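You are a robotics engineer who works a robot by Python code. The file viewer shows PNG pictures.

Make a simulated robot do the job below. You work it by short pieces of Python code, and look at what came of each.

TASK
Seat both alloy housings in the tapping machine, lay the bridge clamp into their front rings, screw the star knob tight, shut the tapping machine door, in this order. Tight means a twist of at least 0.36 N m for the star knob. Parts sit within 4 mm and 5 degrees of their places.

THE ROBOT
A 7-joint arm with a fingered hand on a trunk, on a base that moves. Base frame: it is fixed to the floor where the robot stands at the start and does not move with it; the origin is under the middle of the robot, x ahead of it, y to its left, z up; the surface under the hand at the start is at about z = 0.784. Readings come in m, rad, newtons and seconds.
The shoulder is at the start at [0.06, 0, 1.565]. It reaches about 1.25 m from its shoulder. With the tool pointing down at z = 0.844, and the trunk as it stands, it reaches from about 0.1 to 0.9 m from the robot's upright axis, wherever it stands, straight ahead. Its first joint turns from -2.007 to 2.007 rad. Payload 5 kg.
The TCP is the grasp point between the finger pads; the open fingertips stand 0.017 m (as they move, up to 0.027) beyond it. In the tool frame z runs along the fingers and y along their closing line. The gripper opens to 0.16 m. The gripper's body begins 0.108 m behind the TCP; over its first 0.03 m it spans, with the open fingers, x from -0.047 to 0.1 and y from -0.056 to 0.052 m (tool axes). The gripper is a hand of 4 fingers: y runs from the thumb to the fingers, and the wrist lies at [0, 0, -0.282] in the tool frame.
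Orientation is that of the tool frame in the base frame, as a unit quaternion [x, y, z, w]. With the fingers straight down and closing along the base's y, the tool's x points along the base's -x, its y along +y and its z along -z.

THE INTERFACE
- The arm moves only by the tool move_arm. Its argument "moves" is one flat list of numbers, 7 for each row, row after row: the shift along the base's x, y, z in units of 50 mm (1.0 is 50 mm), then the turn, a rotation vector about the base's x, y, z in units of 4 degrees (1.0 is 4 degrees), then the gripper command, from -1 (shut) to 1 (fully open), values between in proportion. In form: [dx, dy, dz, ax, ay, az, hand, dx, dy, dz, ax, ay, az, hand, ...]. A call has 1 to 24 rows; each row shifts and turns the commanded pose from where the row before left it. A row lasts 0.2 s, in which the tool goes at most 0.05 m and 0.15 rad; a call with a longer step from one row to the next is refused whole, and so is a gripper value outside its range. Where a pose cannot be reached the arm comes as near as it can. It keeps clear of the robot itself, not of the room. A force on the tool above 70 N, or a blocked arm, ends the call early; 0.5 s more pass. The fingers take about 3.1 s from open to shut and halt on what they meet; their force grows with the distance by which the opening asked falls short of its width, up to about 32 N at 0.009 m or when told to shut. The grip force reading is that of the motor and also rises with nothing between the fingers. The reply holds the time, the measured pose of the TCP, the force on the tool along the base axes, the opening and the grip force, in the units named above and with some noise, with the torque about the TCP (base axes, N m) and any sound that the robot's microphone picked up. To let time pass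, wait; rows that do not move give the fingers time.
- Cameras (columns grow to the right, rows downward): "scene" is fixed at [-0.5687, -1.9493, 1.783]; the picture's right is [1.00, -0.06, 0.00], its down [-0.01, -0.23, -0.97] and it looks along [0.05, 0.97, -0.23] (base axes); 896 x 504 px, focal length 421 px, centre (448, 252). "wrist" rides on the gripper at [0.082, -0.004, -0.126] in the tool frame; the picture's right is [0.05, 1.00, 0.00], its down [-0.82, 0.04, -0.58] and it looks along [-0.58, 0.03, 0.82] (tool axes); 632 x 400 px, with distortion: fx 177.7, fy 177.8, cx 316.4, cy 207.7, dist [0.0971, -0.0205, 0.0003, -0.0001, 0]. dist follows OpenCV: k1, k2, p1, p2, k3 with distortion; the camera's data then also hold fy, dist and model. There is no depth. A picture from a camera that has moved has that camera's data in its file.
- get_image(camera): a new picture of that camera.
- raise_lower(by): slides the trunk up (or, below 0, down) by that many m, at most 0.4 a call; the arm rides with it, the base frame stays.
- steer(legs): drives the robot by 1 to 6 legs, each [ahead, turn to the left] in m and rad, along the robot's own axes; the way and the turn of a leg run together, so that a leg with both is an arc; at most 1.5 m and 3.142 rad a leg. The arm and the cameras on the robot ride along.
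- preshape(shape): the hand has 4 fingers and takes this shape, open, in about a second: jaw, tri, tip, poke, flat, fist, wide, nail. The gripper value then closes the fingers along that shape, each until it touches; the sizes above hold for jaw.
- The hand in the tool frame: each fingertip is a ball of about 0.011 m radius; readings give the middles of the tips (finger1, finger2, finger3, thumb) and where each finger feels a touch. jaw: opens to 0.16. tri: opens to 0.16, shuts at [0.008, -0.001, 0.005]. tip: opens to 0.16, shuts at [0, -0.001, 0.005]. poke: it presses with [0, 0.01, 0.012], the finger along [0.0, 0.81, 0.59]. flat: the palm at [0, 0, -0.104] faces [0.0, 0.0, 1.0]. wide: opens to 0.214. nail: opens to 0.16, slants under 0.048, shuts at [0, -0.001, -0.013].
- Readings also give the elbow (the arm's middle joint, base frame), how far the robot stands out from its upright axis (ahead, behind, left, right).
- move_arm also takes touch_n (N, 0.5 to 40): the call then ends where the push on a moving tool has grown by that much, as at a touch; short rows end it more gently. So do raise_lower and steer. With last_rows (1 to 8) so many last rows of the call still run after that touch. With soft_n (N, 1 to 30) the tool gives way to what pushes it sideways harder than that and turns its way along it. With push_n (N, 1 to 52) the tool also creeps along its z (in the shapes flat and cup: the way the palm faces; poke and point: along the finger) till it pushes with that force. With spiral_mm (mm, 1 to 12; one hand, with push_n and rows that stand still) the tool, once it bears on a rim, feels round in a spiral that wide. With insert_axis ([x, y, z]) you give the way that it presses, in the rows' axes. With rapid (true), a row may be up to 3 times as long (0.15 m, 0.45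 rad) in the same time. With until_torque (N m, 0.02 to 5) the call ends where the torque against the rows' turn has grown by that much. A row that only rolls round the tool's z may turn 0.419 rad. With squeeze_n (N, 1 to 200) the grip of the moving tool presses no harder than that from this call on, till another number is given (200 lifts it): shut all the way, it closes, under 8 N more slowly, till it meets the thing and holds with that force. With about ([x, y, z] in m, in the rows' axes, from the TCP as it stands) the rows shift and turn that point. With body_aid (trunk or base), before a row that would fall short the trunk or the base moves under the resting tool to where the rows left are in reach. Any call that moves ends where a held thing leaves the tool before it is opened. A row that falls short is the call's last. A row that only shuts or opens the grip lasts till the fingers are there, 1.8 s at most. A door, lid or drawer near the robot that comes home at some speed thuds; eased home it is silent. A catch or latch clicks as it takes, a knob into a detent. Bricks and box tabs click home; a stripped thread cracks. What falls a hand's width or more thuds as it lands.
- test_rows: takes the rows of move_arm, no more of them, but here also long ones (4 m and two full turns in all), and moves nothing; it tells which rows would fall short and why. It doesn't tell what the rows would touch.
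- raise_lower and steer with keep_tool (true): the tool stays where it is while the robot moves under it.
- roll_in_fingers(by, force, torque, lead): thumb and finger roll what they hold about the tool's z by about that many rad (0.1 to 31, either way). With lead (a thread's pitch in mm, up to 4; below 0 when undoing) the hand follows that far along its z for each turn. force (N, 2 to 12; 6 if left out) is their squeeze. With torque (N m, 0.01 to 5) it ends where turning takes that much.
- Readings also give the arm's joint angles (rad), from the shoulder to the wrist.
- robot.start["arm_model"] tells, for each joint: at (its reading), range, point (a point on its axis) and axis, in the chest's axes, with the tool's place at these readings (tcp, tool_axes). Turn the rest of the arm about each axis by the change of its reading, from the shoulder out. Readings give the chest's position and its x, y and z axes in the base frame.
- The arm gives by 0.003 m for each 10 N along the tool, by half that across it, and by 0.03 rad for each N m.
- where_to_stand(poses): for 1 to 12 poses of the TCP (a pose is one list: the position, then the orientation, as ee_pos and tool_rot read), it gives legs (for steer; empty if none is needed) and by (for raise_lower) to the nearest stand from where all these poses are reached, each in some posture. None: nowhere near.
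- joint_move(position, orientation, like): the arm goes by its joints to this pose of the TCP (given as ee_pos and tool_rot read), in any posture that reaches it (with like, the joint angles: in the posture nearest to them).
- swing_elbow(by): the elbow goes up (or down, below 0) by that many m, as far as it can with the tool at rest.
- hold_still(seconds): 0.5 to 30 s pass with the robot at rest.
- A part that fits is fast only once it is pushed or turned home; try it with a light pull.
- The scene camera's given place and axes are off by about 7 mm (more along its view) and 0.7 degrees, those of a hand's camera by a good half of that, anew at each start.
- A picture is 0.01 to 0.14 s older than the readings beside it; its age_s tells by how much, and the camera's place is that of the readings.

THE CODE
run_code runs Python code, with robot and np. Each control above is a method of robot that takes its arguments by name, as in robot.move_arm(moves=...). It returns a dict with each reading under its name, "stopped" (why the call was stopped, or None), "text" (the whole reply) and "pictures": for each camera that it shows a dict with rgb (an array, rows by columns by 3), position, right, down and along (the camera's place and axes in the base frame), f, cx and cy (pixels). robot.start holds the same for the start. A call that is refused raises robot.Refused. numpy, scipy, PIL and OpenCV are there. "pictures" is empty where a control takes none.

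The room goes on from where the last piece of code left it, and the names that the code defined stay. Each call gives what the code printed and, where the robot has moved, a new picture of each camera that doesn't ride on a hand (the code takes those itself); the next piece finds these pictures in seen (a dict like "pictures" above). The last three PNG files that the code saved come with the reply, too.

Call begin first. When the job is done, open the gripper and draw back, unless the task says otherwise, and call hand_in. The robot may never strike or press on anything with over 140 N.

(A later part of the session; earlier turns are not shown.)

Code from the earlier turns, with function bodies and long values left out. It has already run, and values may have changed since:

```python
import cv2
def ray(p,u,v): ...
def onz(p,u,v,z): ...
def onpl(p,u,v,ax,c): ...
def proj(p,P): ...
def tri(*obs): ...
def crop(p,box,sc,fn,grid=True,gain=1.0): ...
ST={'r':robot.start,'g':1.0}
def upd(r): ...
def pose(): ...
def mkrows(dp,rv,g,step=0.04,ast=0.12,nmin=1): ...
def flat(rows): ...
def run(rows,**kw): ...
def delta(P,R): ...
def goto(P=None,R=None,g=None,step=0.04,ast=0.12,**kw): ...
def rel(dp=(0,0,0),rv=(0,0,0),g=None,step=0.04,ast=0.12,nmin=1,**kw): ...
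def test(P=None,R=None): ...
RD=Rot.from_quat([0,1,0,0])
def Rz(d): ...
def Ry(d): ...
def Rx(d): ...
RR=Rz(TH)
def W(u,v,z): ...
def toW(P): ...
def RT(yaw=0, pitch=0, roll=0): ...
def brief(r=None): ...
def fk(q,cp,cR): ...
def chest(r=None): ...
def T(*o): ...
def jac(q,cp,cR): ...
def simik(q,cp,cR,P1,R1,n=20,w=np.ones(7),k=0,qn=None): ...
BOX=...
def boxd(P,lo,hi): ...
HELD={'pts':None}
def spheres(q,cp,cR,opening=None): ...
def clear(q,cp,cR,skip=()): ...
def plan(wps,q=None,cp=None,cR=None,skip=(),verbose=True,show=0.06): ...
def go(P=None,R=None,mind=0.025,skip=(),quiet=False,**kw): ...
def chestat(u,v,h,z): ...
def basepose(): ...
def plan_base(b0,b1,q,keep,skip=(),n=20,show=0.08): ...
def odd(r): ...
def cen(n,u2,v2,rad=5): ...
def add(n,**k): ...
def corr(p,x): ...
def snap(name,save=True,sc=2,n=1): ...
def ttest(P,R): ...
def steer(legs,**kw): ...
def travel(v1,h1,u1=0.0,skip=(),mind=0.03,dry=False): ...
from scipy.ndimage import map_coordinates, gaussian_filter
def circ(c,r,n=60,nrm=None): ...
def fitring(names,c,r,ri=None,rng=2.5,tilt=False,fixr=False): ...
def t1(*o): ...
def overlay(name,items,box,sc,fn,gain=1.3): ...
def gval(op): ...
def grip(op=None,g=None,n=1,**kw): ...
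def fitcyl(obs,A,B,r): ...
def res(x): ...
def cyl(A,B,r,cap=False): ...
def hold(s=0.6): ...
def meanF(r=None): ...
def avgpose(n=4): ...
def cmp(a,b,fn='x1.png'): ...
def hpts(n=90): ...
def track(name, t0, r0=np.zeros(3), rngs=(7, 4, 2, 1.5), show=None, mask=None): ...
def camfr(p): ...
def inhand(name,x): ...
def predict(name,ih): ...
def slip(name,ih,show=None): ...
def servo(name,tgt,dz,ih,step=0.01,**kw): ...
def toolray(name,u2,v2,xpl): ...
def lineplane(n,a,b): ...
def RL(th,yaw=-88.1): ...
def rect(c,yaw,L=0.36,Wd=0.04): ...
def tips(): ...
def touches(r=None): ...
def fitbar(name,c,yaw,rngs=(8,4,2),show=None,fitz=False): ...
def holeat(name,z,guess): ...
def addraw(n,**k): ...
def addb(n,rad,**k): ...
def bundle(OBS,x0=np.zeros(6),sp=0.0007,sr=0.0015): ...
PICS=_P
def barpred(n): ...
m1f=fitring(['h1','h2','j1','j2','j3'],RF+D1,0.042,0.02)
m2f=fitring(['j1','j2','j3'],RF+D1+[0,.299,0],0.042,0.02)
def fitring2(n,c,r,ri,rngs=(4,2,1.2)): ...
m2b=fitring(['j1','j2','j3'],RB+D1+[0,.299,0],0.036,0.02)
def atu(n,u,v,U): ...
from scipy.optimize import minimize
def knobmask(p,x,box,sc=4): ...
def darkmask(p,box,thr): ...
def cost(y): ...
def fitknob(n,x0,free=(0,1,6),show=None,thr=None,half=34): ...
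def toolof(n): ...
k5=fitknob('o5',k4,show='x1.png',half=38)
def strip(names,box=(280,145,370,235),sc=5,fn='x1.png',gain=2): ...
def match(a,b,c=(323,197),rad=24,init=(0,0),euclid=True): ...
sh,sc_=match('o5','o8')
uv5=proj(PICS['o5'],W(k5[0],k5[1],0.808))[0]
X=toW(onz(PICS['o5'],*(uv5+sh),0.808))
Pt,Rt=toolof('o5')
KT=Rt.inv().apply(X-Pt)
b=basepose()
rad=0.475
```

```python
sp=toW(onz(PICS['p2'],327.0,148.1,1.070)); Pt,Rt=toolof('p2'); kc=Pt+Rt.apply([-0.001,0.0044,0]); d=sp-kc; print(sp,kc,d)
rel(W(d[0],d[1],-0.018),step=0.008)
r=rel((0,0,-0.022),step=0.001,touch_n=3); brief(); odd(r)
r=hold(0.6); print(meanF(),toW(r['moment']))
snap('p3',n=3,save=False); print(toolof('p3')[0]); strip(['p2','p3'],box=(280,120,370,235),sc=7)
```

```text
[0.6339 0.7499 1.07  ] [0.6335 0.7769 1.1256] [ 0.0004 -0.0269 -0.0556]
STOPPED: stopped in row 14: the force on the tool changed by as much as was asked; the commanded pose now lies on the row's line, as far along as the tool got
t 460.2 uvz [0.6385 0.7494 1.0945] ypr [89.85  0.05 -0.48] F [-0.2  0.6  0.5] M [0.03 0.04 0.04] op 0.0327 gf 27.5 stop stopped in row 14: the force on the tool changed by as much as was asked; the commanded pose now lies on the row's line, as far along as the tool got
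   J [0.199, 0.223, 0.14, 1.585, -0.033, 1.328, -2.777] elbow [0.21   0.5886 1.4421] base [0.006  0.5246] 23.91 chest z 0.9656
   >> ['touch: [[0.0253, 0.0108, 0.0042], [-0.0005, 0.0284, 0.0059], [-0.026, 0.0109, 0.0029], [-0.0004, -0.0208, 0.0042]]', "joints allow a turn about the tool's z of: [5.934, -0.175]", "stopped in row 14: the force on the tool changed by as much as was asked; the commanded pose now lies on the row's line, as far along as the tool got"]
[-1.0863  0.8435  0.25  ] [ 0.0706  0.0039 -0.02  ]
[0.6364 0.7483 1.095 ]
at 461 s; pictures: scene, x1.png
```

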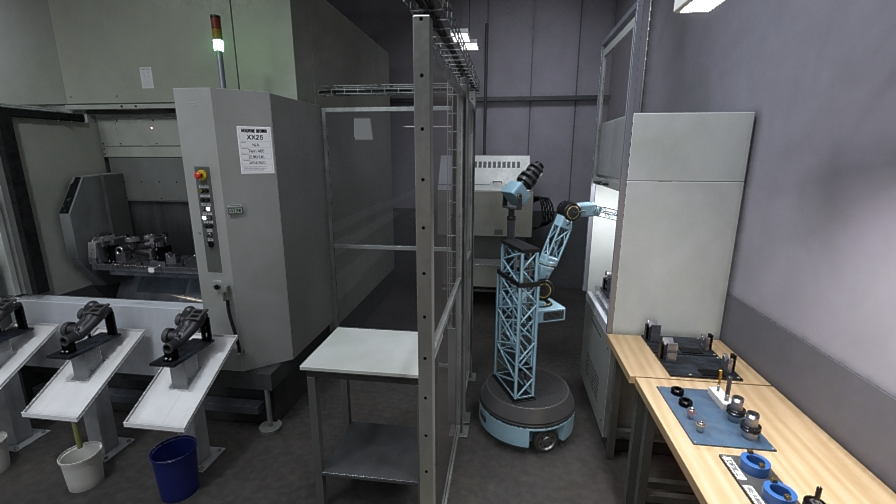

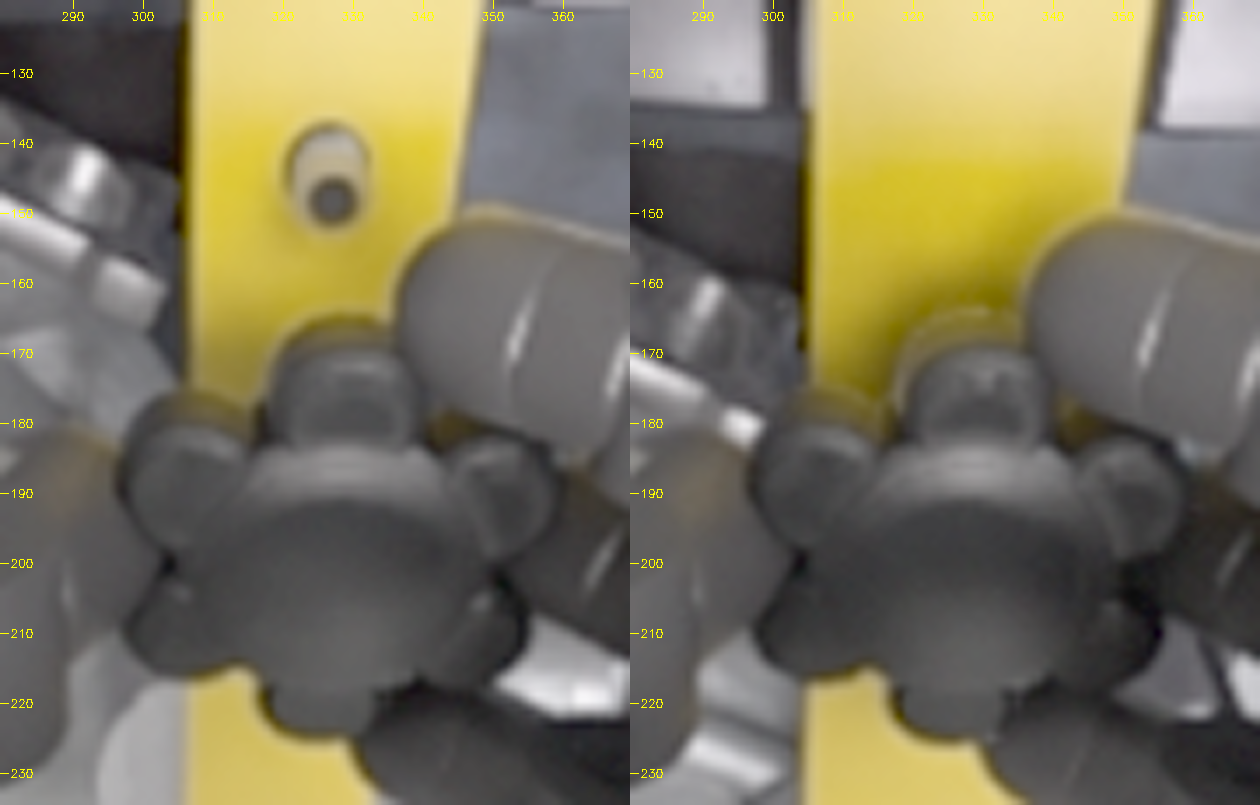

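```python
F=meanF(); acc=np.zeros(3)
for i in range(8):
    d=np.r_[np.clip(F[:2]*0.00018,-.0005,.0005),-0.0006 if F[2]<4 else 0]; acc+=d
    r=rel(W(*d)); r=hold(0.6); F=meanF(); print(np.round(acc*1000,1),toW(r['ee_pos']),F,toW(r['moment']),r['gripper_force'])
    if F[2]>4 and np.hypot(*F[:2])<0.7: break
odd(r)
snap('p4',n=3,save=False); strip(['p3','p4'],box=(280,120,370,235),sc=7)
```

```text
[-0.2  0.2 -0.6] [0.6385 0.749  1.0945] [-1.0979  2.0751  0.35  ] [0.0275 0.0157 0.04  ] 31.3
[-0.4  0.5 -1.2] [0.6382 0.7494 1.094 ] [-0.845  1.422  1.83 ] [0.0314 0.0471 0.01  ] 32.0
[-0.5  0.8 -1.8] [0.6382 0.7494 1.094 ] [-1.      1.2789  1.57  ] [ 0.0314  0.0471 -0.02  ] 32.6
[-0.7  1.  -2.4] [0.6364 0.7517 1.0935] [-1.1999  1.9731 -0.65  ] [ 0.0353 -0.0235 -0.01  ] 32.4
[-0.9  1.4 -3. ] [0.6376 0.7491 1.092 ] [-0.188   1.5023  0.05  ] [0.0373 0.1706 0.    ] 22.2
[-1.   1.6 -3.6] [0.6375 0.749  1.092 ] [0.3454 1.1296 0.51  ] [0.0236 0.1373 0.03  ] 22.1
[-0.9  1.8 -4.2] [0.6376 0.7491 1.0919] [0.1747 0.657  2.9   ] [ 0.0177  0.1667 -0.02  ] 32.5
[-0.9  2.  -4.8] [0.6376 0.7491 1.0919] [0.2707 0.4314 2.82  ] [0.0059 0.1745 0.    ] 32.4
   >> ['mean force: [0.35, 0.37, 2.82]', 'touch: [[0.0246, 0.0109, 0.0044], [-0.0008, 0.0279, 0.0064], [-0.0259, 0.0113, 0.0043], [-0.0011, -0.0211, 0.0038]]']
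at 469 s; pictures: scene, x1.png
```

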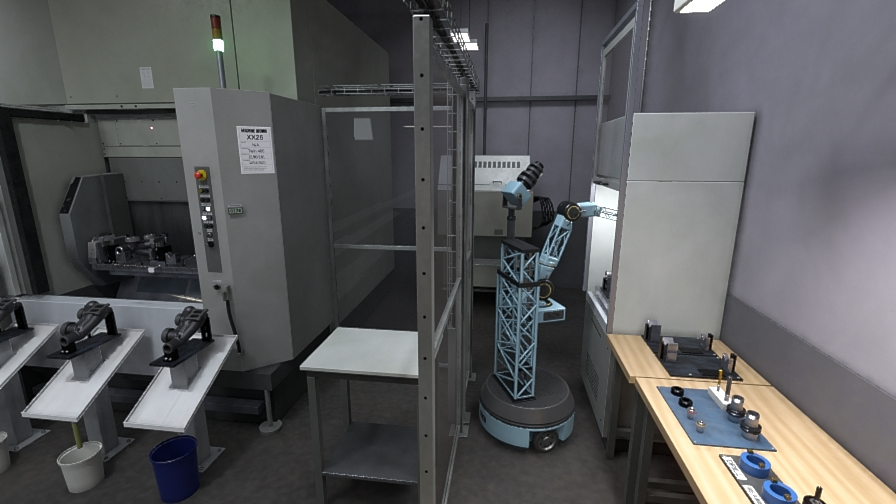

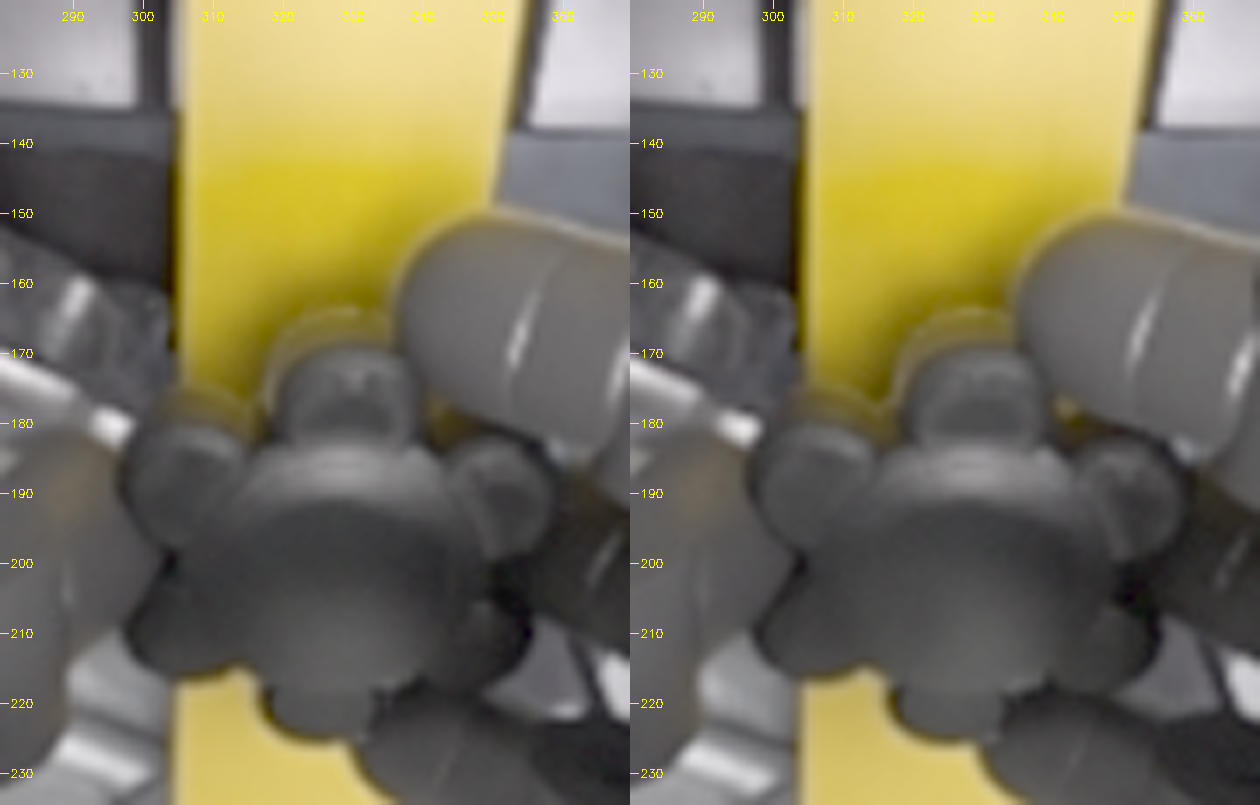

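```python
KO=np.array([0.0,0.004,0.0]); PITCH=0.00175
def turn(deg,dz=None,tq=0.3,ast=0.12,dxy=(0,0),**kw):
    P,R=pose(); ab=R.apply(KO); ab[2]=0
    dz=-PITCH*deg/360 if dz is None else dz
    rows=mkrows(W(dxy[0],dxy[1],dz),[0,0,-np.radians(deg)],ST['g'],0.04,ast)
    assert len(rows)<=24
    if tq: kw['until_torque']=tq
    return run(rows,about=[float(a) for a in ab],**kw)
def yaw():
    return (RR.inv()*pose()[1]*RD.inv()).as_euler('ZYX',degrees=True)[0]
def stat(tag=''):
    r=hold(0.5); F=meanF(); print(tag,'yaw %.0f'%yaw(),'j7',r['joint angles'][6],toW(r['ee_pos']),'F',np.round(F,1),'M',np.round(toW(r['moment']),2),'gf',r['gripper_force'],'op',r['opening']); return F
for i in range(3):
    r=turn(40); 
    if r['stopped']: odd(r)
    F=stat()
    if r['stopped'] or np.hypot(*F[:2])>6: break
snap('p5',n=2);
```

```text
yaw 50 j7 -2.098 [0.6372 0.746  1.0926] F [-0.9 -0.8  3.1] M [0.06 0.05 0.02] gf 31.9 op 0.0319
 yaw 10 j7 -1.415 [0.6342 0.746  1.0918] F [-1.6 -0.4  3.1] M [0.22 0.02 0.05] gf 32.2 op 0.0319
 yaw -30 j7 -0.726 [0.6329 0.7466 1.0914] F [-1.9  0.3  2.5] M [ 0.13 -0.09  0.06] gf 32.0 op 0.0321
at 476 s; pictures: scene, p5.png
```

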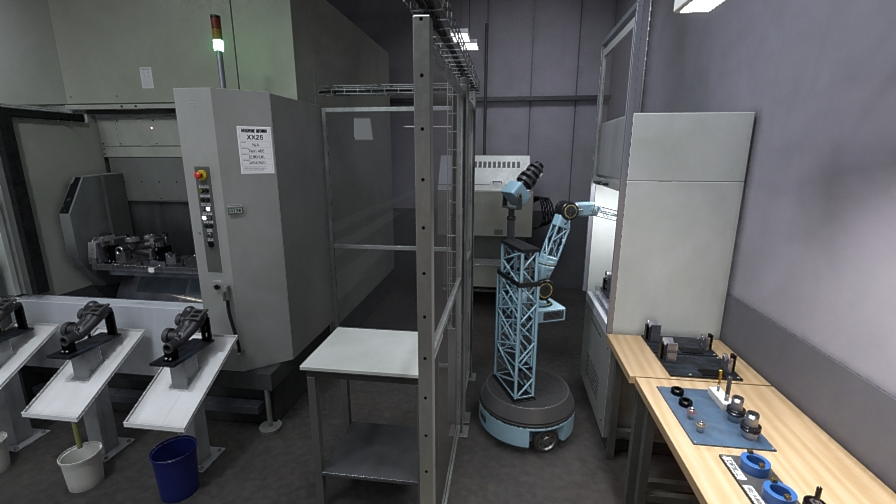

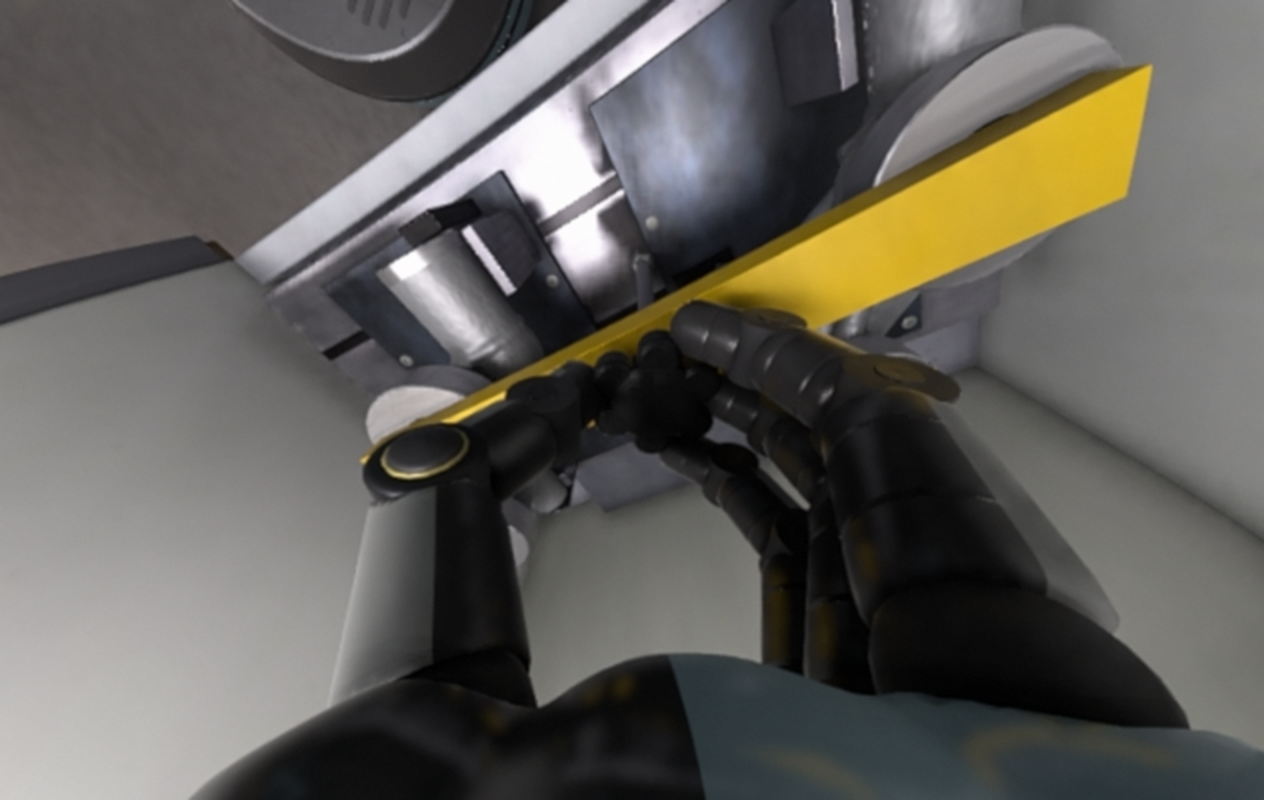

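```python
for i in range(3):
    r=turn(60,dxy=np.clip(F[:2]*0.0001,-.0004,.0004))
    if r['stopped']: odd(r)
    F=stat()
    if r['stopped'] or np.hypot(*F[:2])>6: break
for i in range(4):
    rel((0,0,0.001)); F=stat('pull')
    if F[2]<-4: break
NP=i+1
```

```text
yaw -90 j7 0.302 [0.63   0.7498 1.0913] F [-0.7  0.7  0.1] M [-0.04 -0.15  0.02] gf 22.0 op 0.0329
 yaw -150 j7 1.326 [0.6307 0.7543 1.0913] F [ 0.3  0.1 -0.3] M [-0.08 -0.08  0.01] gf 22.7 op 0.0323
 yaw 150 j7 2.339 [0.6366 0.7533 1.0918] F [ 1.6 -1.   0.5] M [-0.11  0.05  0.06] gf 32.0 op 0.0327
pull yaw 150 j7 2.339 [0.6367 0.7534 1.0918] F [-0.2 -1.1 -2.2] M [-0.15  0.06 -0.02] gf 32.0 op 0.0324
pull yaw 150 j7 2.339 [0.6367 0.7534 1.0919] F [-0.9 -0.6 -5.2] M [-0.08  0.01  0.  ] gf 31.4 op 0.0324
at 486 s; pictures: scene
```

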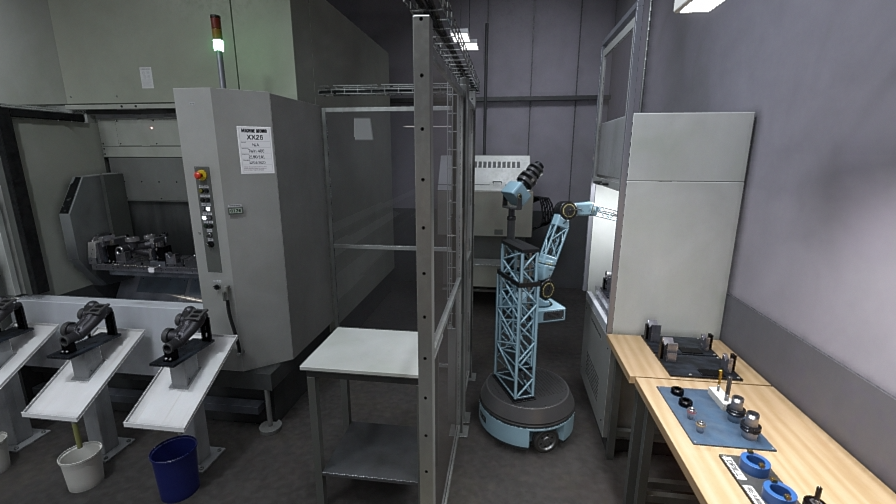

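```python
rel((0,0,-0.0015)); stat('neutral')
def unwind():
    grip(0.05,n=1); grip(0.08,n=1)
    for k in range(2):
        r=turn(-150,dz=0,tq=None,ast=0.14)
        if r['stopped']: raise Exception('stopped in unwind')
def regrip():
    run([[0,0,0,0,0,0,gval(0.052)]]); ST['g']=-1; r=run([[0,0,0,0,0,0,-1]]*3,squeeze_n=24); print('   ',touches(r)); return stat('grip')
def stroke(F,n=5,deg=60,tq=0.25):
    for i in range(n):
        dz=-PITCH*deg/360+np.clip((F[2]-0.5)*0.00015,-.0006,.0006)
        r=turn(deg,dz=dz,tq=tq,dxy=np.clip(F[:2]*0.0001,-.0004,.0004))
        if r['stopped']: odd(r)
        F=stat()
        if r['stopped'] or np.hypot(*F[:2])>8 or abs(F[2])>12: return False,F
    return True,F
unwind(); brief(); snap('p6',n=2,save=False)
F=regrip(); snap('p7',n=2,save=False); strip(['p4','p6','p7'],box=(280,130,370,235))
```

```text
neutral yaw 150 j7 2.339 [0.6367 0.7534 1.0919] F [-0.5 -0.7 -3. ] M [-0.12  0.05  0.03] gf 32.3 op 0.0324
   >> ['mean force: [-0.42, -0.22, -0.56]', "joints allow a turn about the tool's z of: [0.698, -5.411]"]
   >> ['mean force: [-0.07, -0.11, 0.01]', "joints allow a turn about the tool's z of: [0.698, -5.411]"]
t 497.9 uvz [0.6369 0.7496 1.093 ] ypr [89.85  0.03 -0.32] F [ 0.6 -0.1  0.2] M [ 0.   -0.07  0.02] op 0.0791 gf 0.2 stop None
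   J [0.204, 0.227, 0.147, 1.59, -0.035, 1.323, -2.773] elbow [0.2117 0.5864 1.4426] base [0.006  0.5246] 23.91 chest z 0.9658
    ['touch: [[0.0248, 0.0107, 0.0057], -, [-0.0252, 0.0109, 0.0064], [0.0021, -0.0219, 0.0043]]']
grip yaw 90 j7 -2.77 [0.6387 0.7492 1.0901] F [-0.1 -0.1  0.2] M [-0.05  0.06  0.04] gf 24.1 op 0.0322
at 502 s; pictures: scene, x1.png
```

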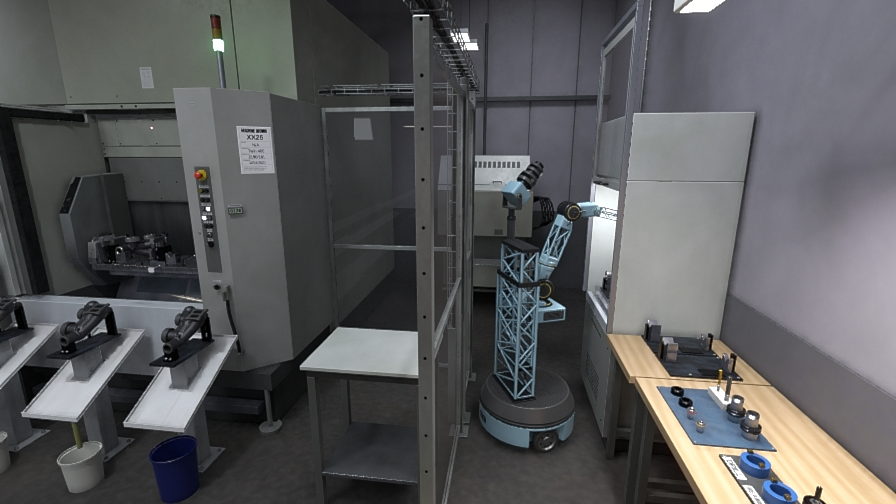

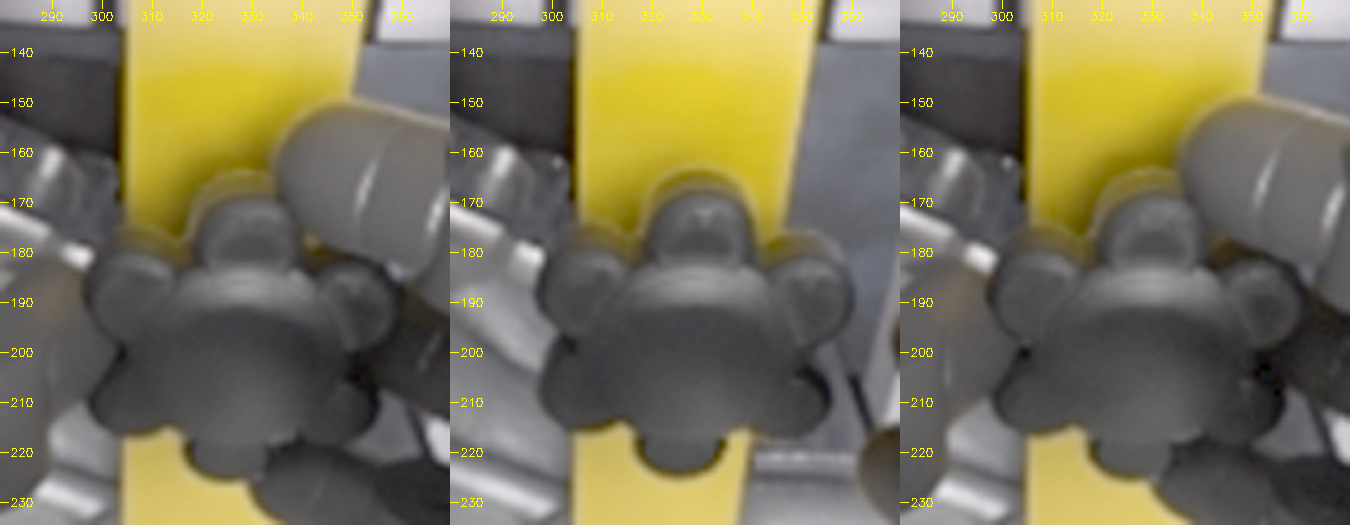

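```python
_odd=odd
def odd(r):
    keys=('clock','ee_pos','tool_rot','ft_force','moment','opening','gripper_force','shape','fingertips','joint angles','elbow','trunk travel','robot x','stands out','chest ','stops so far','mean force','joints allow','touch:')
    L=[l for l in r['text'].split('\n') if not l.startswith(keys)]
    if L: print('   >>',L)
for s_ in range(3):
    ok,F=stroke(F,n=3,deg=100)
    if not ok: break
    unwind(); F=regrip()
snap('p8',n=2,save=False); strip(['p7','p8'],box=(280,130,370,235),sc=7)
```

```text
yaw -10 j7 -1.068 [0.6329 0.7461 1.0904] F [-0.8 -1.7  0.1] M [ 0.05 -0.01  0.02] gf 24.3 op 0.0317
 yaw -110 j7 0.651 [0.6304 0.7511 1.0891] F [-0.4 -1.8  0. ] M [-0.02 -0.05 -0.03] gf 23.9 op 0.0316
 yaw 150 j7 2.344 [0.6373 0.753  1.09  ] F [-0.6 -0.8 -0.4] M [-0.05  0.   -0.01] gf 23.5 op 0.0311
    ['touch: [[0.0262, 0.0099, 0.0056], [-0.0031, 0.0284, 0.0062], [-0.0241, 0.011, 0.0058], [-0.0006, -0.0212, 0.0037]]']
grip yaw 89 j7 -2.765 [0.6383 0.7499 1.0895] F [-0.8  0.1 -0.6] M [-0.02  0.08  0.  ] gf 23.7 op 0.0318
 yaw -10 j7 -1.066 [0.6345 0.7461 1.0904] F [1.6 0.3 0. ] M [0.05 0.03 0.01] gf 24.3 op 0.0312
 yaw -110 j7 0.654 [0.6312 0.7509 1.089 ] F [-0.7 -1.1  0.2] M [-0.03 -0.06  0.  ] gf 23.8 op 0.0308
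 yaw 149 j7 2.353 [0.6361 0.7522 1.089 ] F [-0.6 -1.8 -0.1] M [-0.08  0.08  0.01] gf 24.3 op 0.0307
    ['touch: [[0.0255, 0.0102, 0.0068], -, [-0.025, 0.0102, 0.0073], -]']
grip yaw 89 j7 -2.763 [0.637  0.7498 1.0905] F [-1.   0.1  0.2] M [0.01 0.03 0.08] gf 19.3 op 0.0334
 yaw -11 j7 -1.056 [0.6341 0.7453 1.0901] F [-1.  -0.8  0.1] M [-0.02  0.03  0.04] gf 17.2 op 0.0329
 yaw -111 j7 0.663 [0.6309 0.7513 1.09  ] F [-0.6 -4.1 -0.1] M [-0.06 -0.07  0.04] gf 24.4 op 0.0298
 yaw 149 j7 2.36 [0.6358 0.7535 1.0897] F [-3.2 -2.1 -0.3] M [-0.1   0.02  0.05] gf 23.2 op 0.0304
    ['touch: [[0.0249, 0.0108, 0.0071], [-0.0033, 0.0289, 0.0067], [-0.025, 0.0108, 0.0067], [-0.0001, -0.022, 0.0042]]']
grip yaw 89 j7 -2.744 [0.6383 0.7493 1.0908] F [-1.2 -0.1  0.1] M [-0.02  0.12 -0.02] gf 17.4 op 0.0311
at 585 s; pictures: scene, x1.png
```

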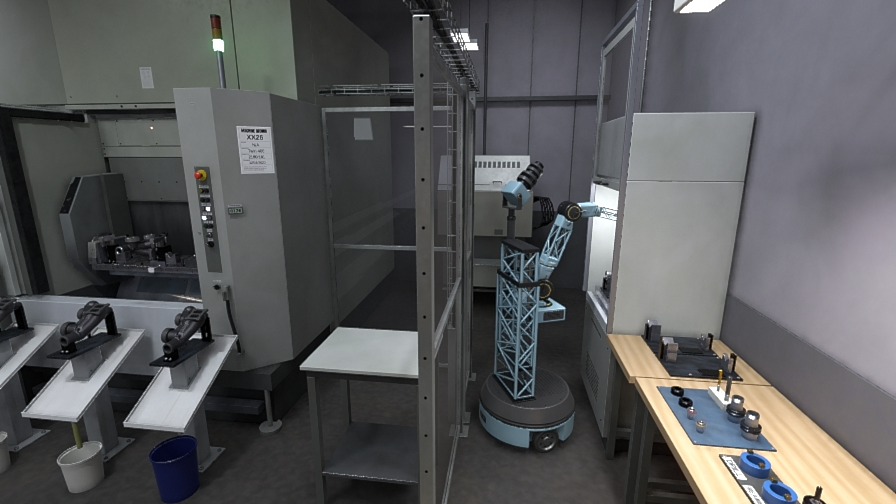

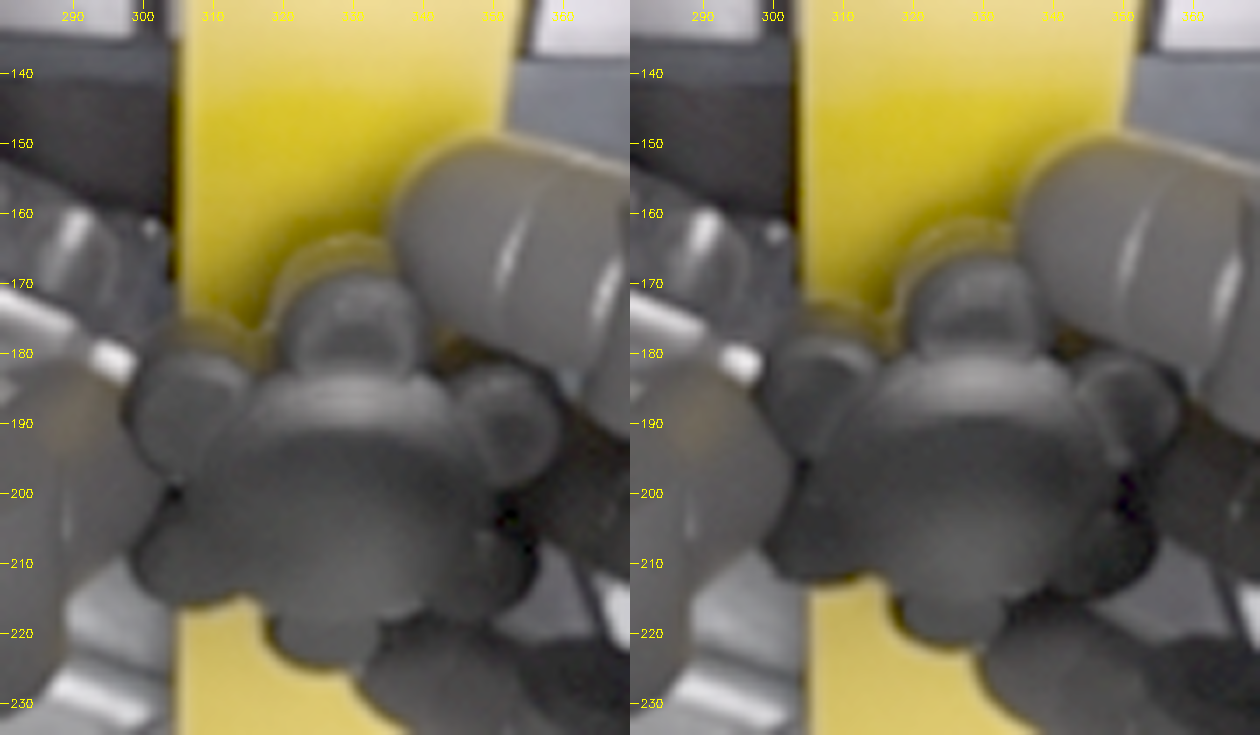

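```python
NS=4
def follow():
    zs=[ST['r']['ee_pos'][2]]; snap('tmp',save=False); zs.append(toolof('tmp')[0][2]); zt=1.0915-0.00146*NS
    dz=zt-np.mean(zs); rel((0,0,0.003),nmin=1); rel((0,0,dz-0.003),step=0.004); print('   follow',round(dz*1000,1),'->',ST['r']['ee_pos'][2])
grip(0.05,n=1); grip(0.08,n=1); follow(); F=regrip()
snap('p9',n=2,save=False)
for s_ in range(2):
    ok,F=stroke(F,n=3,deg=100)
    if not ok: break
    NS+=1; unwind(); follow(); F=regrip()
snap('p10',n=2,save=False); strip(['p7','p9','p10'],box=(280,130,370,235),sc=5)
```

```text
follow -5.6 -> 1.0843
    ['touch: [[0.0247, 0.011, 0.0055], -, [-0.026, 0.0118, 0.0068], [0.0044, -0.0221, 0.0033]]']
grip yaw 89 j7 -2.745 [0.6381 0.7491 1.0841] F [-0.1  0.3  0.5] M [-0.01  0.04  0.08] gf 20.1 op 0.0326
 yaw -11 j7 -1.042 [0.6331 0.7461 1.0845] F [-0.9 -3.  -0.3] M [0.   0.04 0.04] gf 24.5 op 0.0315
 yaw -111 j7 0.672 [0.6309 0.7512 1.0849] F [-0.7 -0.9  0.2] M [0.02 0.01 0.04] gf 24.1 op 0.0311
 yaw 148 j7 2.377 [0.6365 0.7531 1.0834] F [ 2.1 -2.6 -2. ] M [-0.02 -0.05  0.  ] gf 24.6 op 0.0309
   follow -0.5 -> 1.0846
    ['touch: [[0.0254, 0.0111, 0.006], [-0.001, 0.0289, 0.0068], [-0.0246, 0.0122, 0.0053], [-0.0033, -0.0211, 0.0037]]']
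grip yaw 88 j7 -2.738 [0.6384 0.7493 1.0842] F [ 0.2 -0.2 -0.1] M [-0.02  0.11 -0.06] gf 23.7 op 0.0318
 yaw -12 j7 -1.037 [0.6332 0.745  1.0845] F [ 2.3 -2.7  0.4] M [ 0.03 -0.06  0.04] gf 24.0 op 0.0313
 yaw -112 j7 0.681 [0.6308 0.7515 1.085 ] F [ 0.3 -2.9  0.1] M [-0.03 -0.07  0.02] gf 23.7 op 0.0313
 yaw 148 j7 2.377 [0.6365 0.7532 1.0828] F [-0.9 -1.7 -0. ] M [-0.07  0.03  0.  ] gf 17.3 op 0.0308
   follow -2.1 -> 1.0833
    ['touch: [[0.0244, 0.0107, 0.0067], [-0.0037, 0.0293, 0.0072], [-0.0248, 0.0113, 0.0058], [0.0003, -0.0216, 0.0045]]']
grip yaw 88 j7 -2.73 [0.638  0.75   1.0821] F [-1.1 -0.2  0.2] M [-0.02  0.03  0.05] gf 16.5 op 0.0324
at 650 s; pictures: scene, x1.png
```

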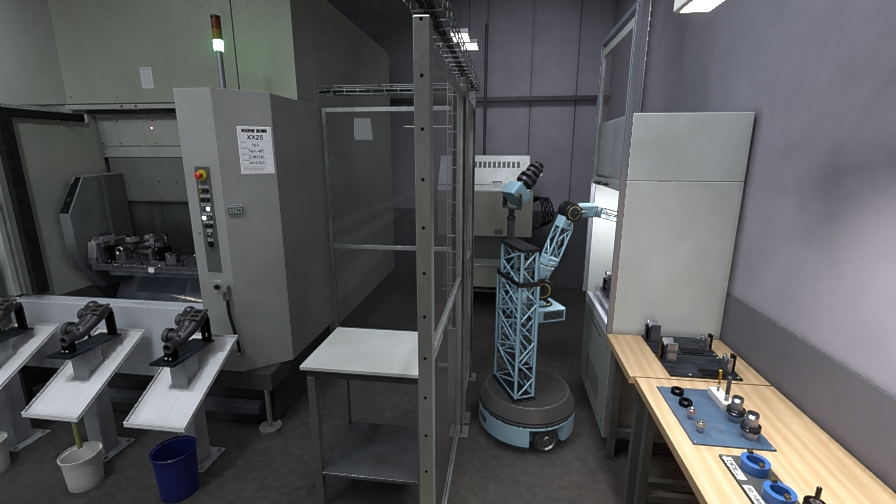

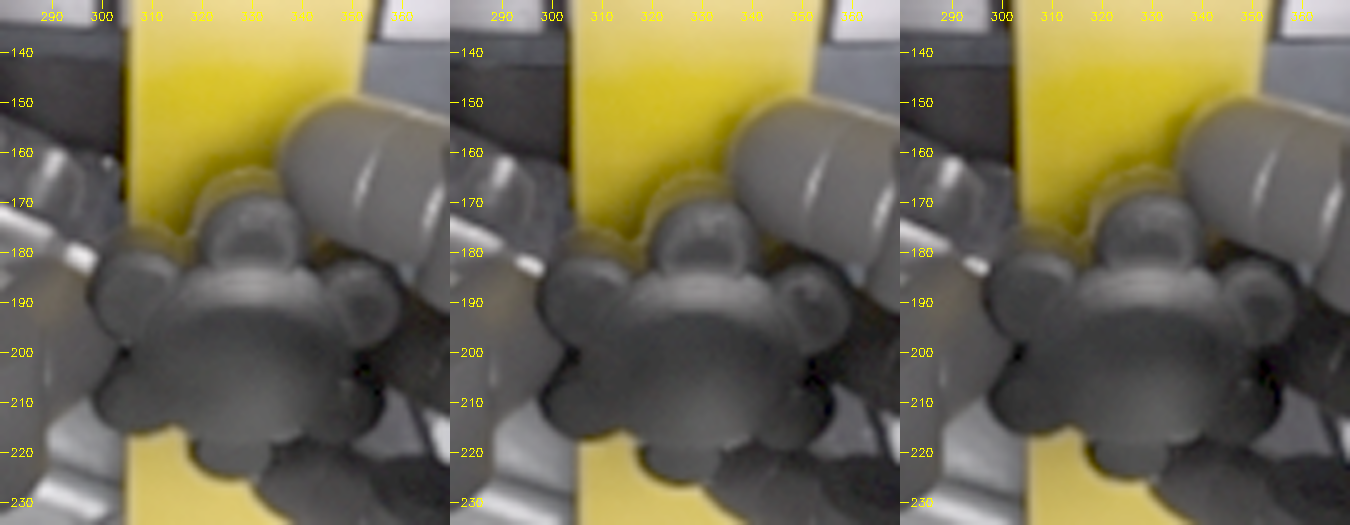

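```python
NS+=1
grip(0.05,n=1); grip(0.08,n=1); follow(); F=regrip()
def slowstroke(F,tq=0.15):
    for i in range(6):
        r=turn(50,tq=tq,ast=0.04,dxy=np.clip(F[:2]*0.0001,-.0004,.0004))
        if r['stopped']: odd(r)
        F=stat()
        if r['stopped'] or abs(toW(ST['r']['moment'])[2])>0.2 or np.hypot(*F[:2])>8: return False,F,i
    return True,F,6
ok,F,i=slowstroke(F)
if ok:
    unwind(); NS+=0.7; follow(); F=regrip(); ok,F,i=slowstroke(F)
snap('p11',n=2);
```

```text
follow -0.9 -> 1.0819
    ['touch: [[0.0233, 0.0126, 0.0059], [-0.0045, 0.0291, 0.0062], [-0.0242, 0.0112, 0.0059], [-0.0029, -0.0216, 0.0038]]']
grip yaw 88 j7 -2.728 [0.6381 0.7498 1.0807] F [-1.3  0.2  0.1] M [-0.03  0.03  0.01] gf 18.5 op 0.0326
STOPPED: stopped in row 7: the torque grew by the amount asked; the commanded pose is now the measured one
   >> ['stopped in row 7: the torque grew by the amount asked; the commanded pose is now the measured one']
 yaw 74 j7 -2.487 [0.6388 0.7494 1.0819] F [-0.4 -0.7 -0.2] M [-0.01  0.02  0.05] gf 16.6 op 0.0316
at 661 s; pictures: scene, p11.png
```

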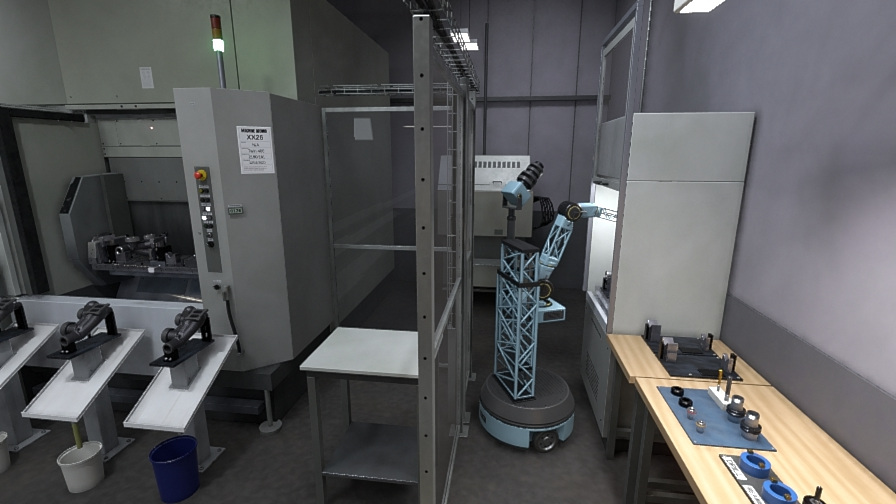

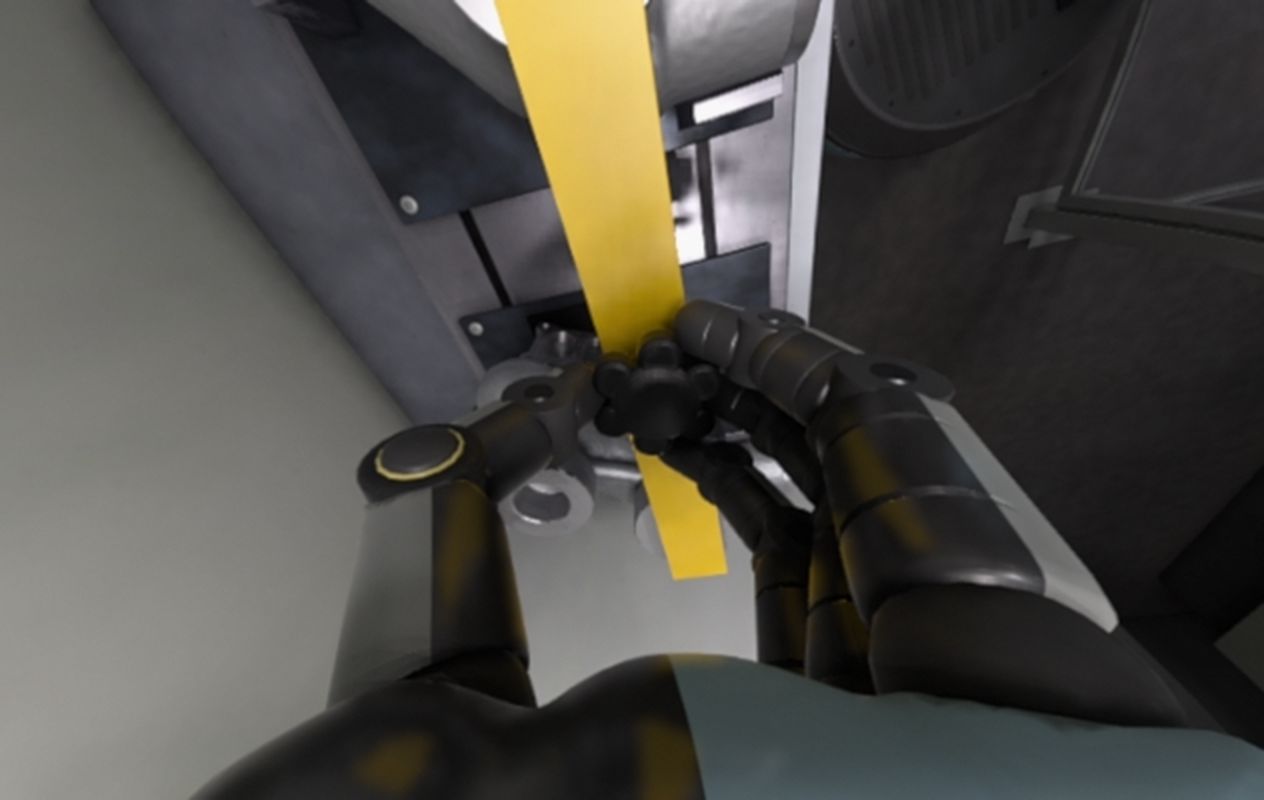

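```python
def mz(n=3):
    v=[]
    for i in range(n): r=hold(0.5); v.append(r['moment'][2])
    return float(np.mean(v))
for i in range(8):
    r=turn(4,tq=None,ast=0.035); odd(r); m=mz(2); print('yaw %.1f'%yaw(),'Mz %.2f'%m,np.round(meanF(),1),ST['r']['gripper_force'])
    if m>0.3: break
```

```text
yaw 70.1 Mz 0.18 [-0.1 -1.   0.1] 24.1
yaw 66.1 Mz 0.20 [-0.7 -0.5  0.2] 24.0
yaw 62.4 Mz 0.28 [-0.5 -1.2  0.8] 24.3
yaw 58.3 Mz 0.29 [-0.5 -0.6 -0.2] 24.3
yaw 54.4 Mz 0.29 [-0.2 -0.8  0.6] 23.8
yaw 50.6 Mz 0.36 [-0.4 -0.8  0.1] 24.0
at 671 s; pictures: scene
```

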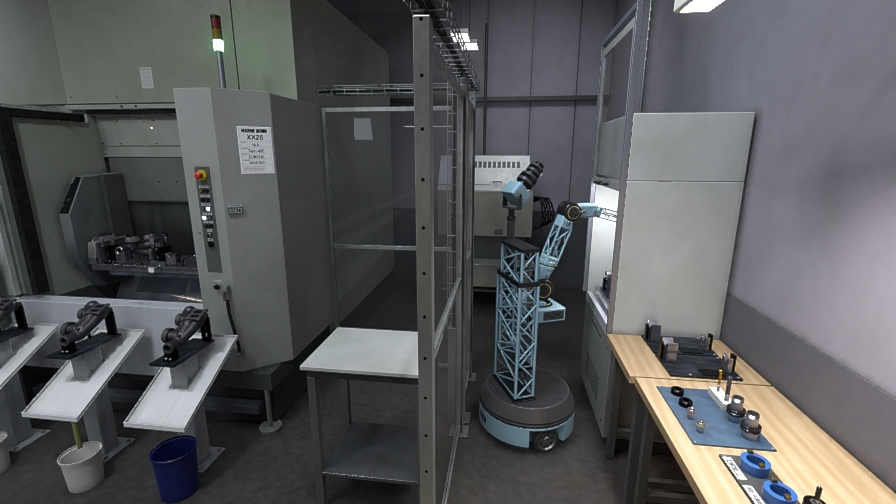

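```python
snap('p12',n=2,save=False)
for i in range(8):
    r=turn(4,tq=None,ast=0.035); odd(r); m=mz(3); print('yaw %.1f'%yaw(),'Mz %.2f'%m,np.round(meanF(),1),ST['r']['gripper_force'])
    if m>0.5: break
snap('p13',n=2,save=False); strip(['p11','p12','p13'],box=(280,140,370,235),sc=5)
```

```text
yaw 46.7 Mz 0.39 [-0.7 -1.   0.2] 24.0
yaw 42.7 Mz 0.46 [-0.4 -1.8  0.2] 23.9
yaw 39.0 Mz 0.48 [-0.5 -1.1  0.1] 23.8
yaw 34.5 Mz 0.51 [-0.3 -0.4  0.2] 24.1
at 680 s; pictures: scene, x1.png
```

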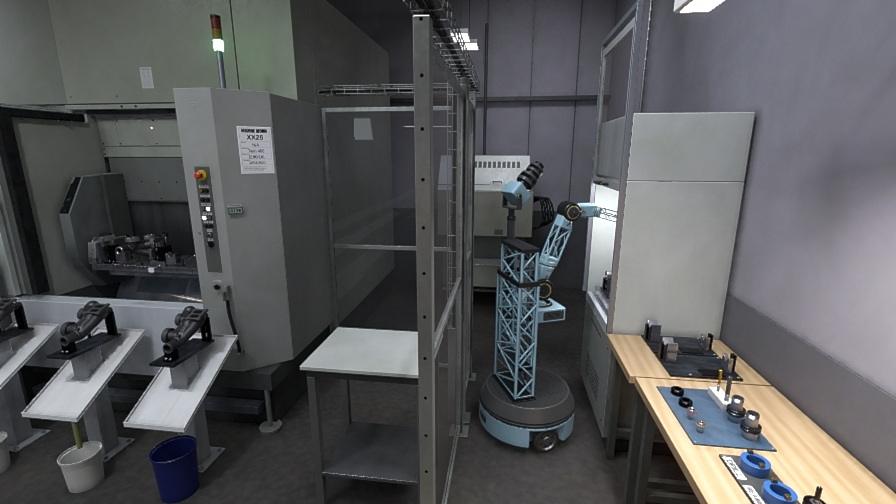

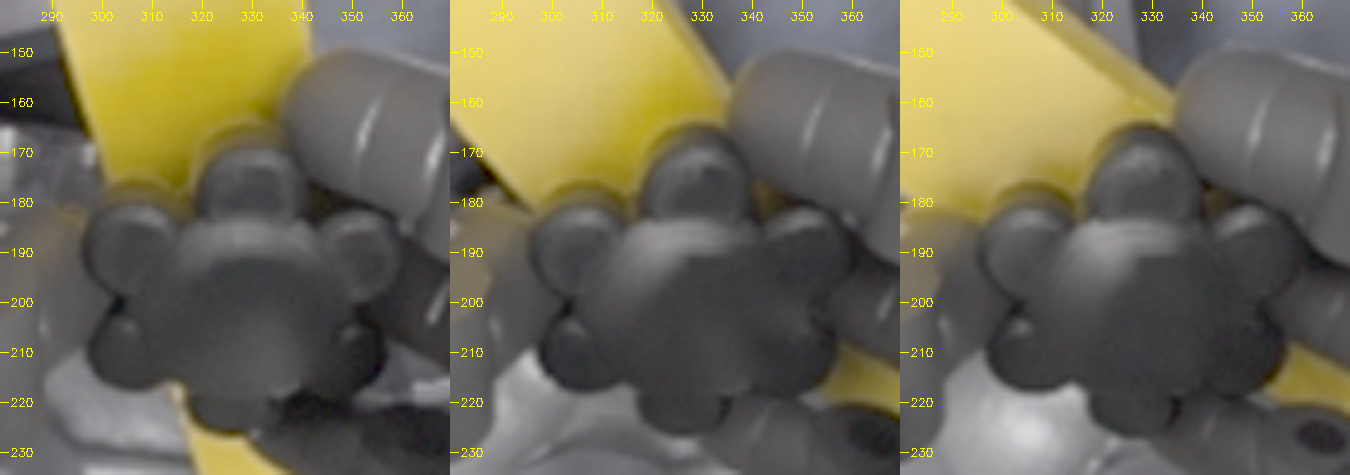

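```python
grip(0.05,n=1); grip(0.085,n=2,squeeze_n=200); HELD['pts']=None; brief()
snap('q0',n=2,save=False)
rel((0,0,0.05),step=0.01,touch_n=4)
BOX['knob']=([0.605,0.72,1.05],[0.663,0.78,1.085])
grip(0.16)
go(W(0.66,0.75,1.135),RT(0,-5),mind=0.015); snap('q1',n=3)
strip(['p13','q0'],box=(280,140,370,235),sc=6)
h=np.array([.634,.75,1.0555]); fitbar('q1',h,0.1)
for c in (m2b,): fitring2('q1',c[:3],c[3],c[4]); fitring2('j2',c[:3],c[3],c[4])
for c in (m1f,m2f): fitring2('q1',c[:3],c[3],c[4]); fitring2('j2',c[:3],c[3],c[4])
```

```text
t 683.4 uvz [0.6364 0.7482 1.0799] ypr [33.56 -0.16 -0.2 ] F [0.5 0.4 0.5] M [ 0.04  0.06 -0.01] op 0.0837 gf 0.1 stop None
   J [0.175, 0.229, 0.106, 1.611, -0.026, 1.304, -1.801] elbow [0.2081 0.5909 1.4417] base [0.006  0.5246] 23.91 chest z 0.9663
t 688.8 uvz [0.6599 0.7492 1.1372] ypr [-0.07 -4.96  0.08] F [0.1 0.2 0. ] M [0.01 0.02 0.01] op 0.1599 gf 0.1 stop None
   J [0.134, 0.311, 0.035, 1.377, 0.019, 1.538, -1.255] elbow [0.2468 0.6032 1.4266] base [0.006  0.5246] 23.91 chest z 0.9663
q1 bar [0.6335 0.7484 1.0555] yaw,tilt [ 0.15 -0.   -0.  ] n 133 res 0.53
q1 [0.7337 0.8477] 80 0.22
j2 [0.7338 0.8475] 78 0.19
q1 [0.6344 0.5978] 49 0.12
j2 [0.6346 0.5983] 180 0.2
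q1 [0.6333 0.9011] 38 0.28
j2 [0.6338 0.9006] 130 0.22
at 689 s; pictures: scene, q1.png, x1.png
```

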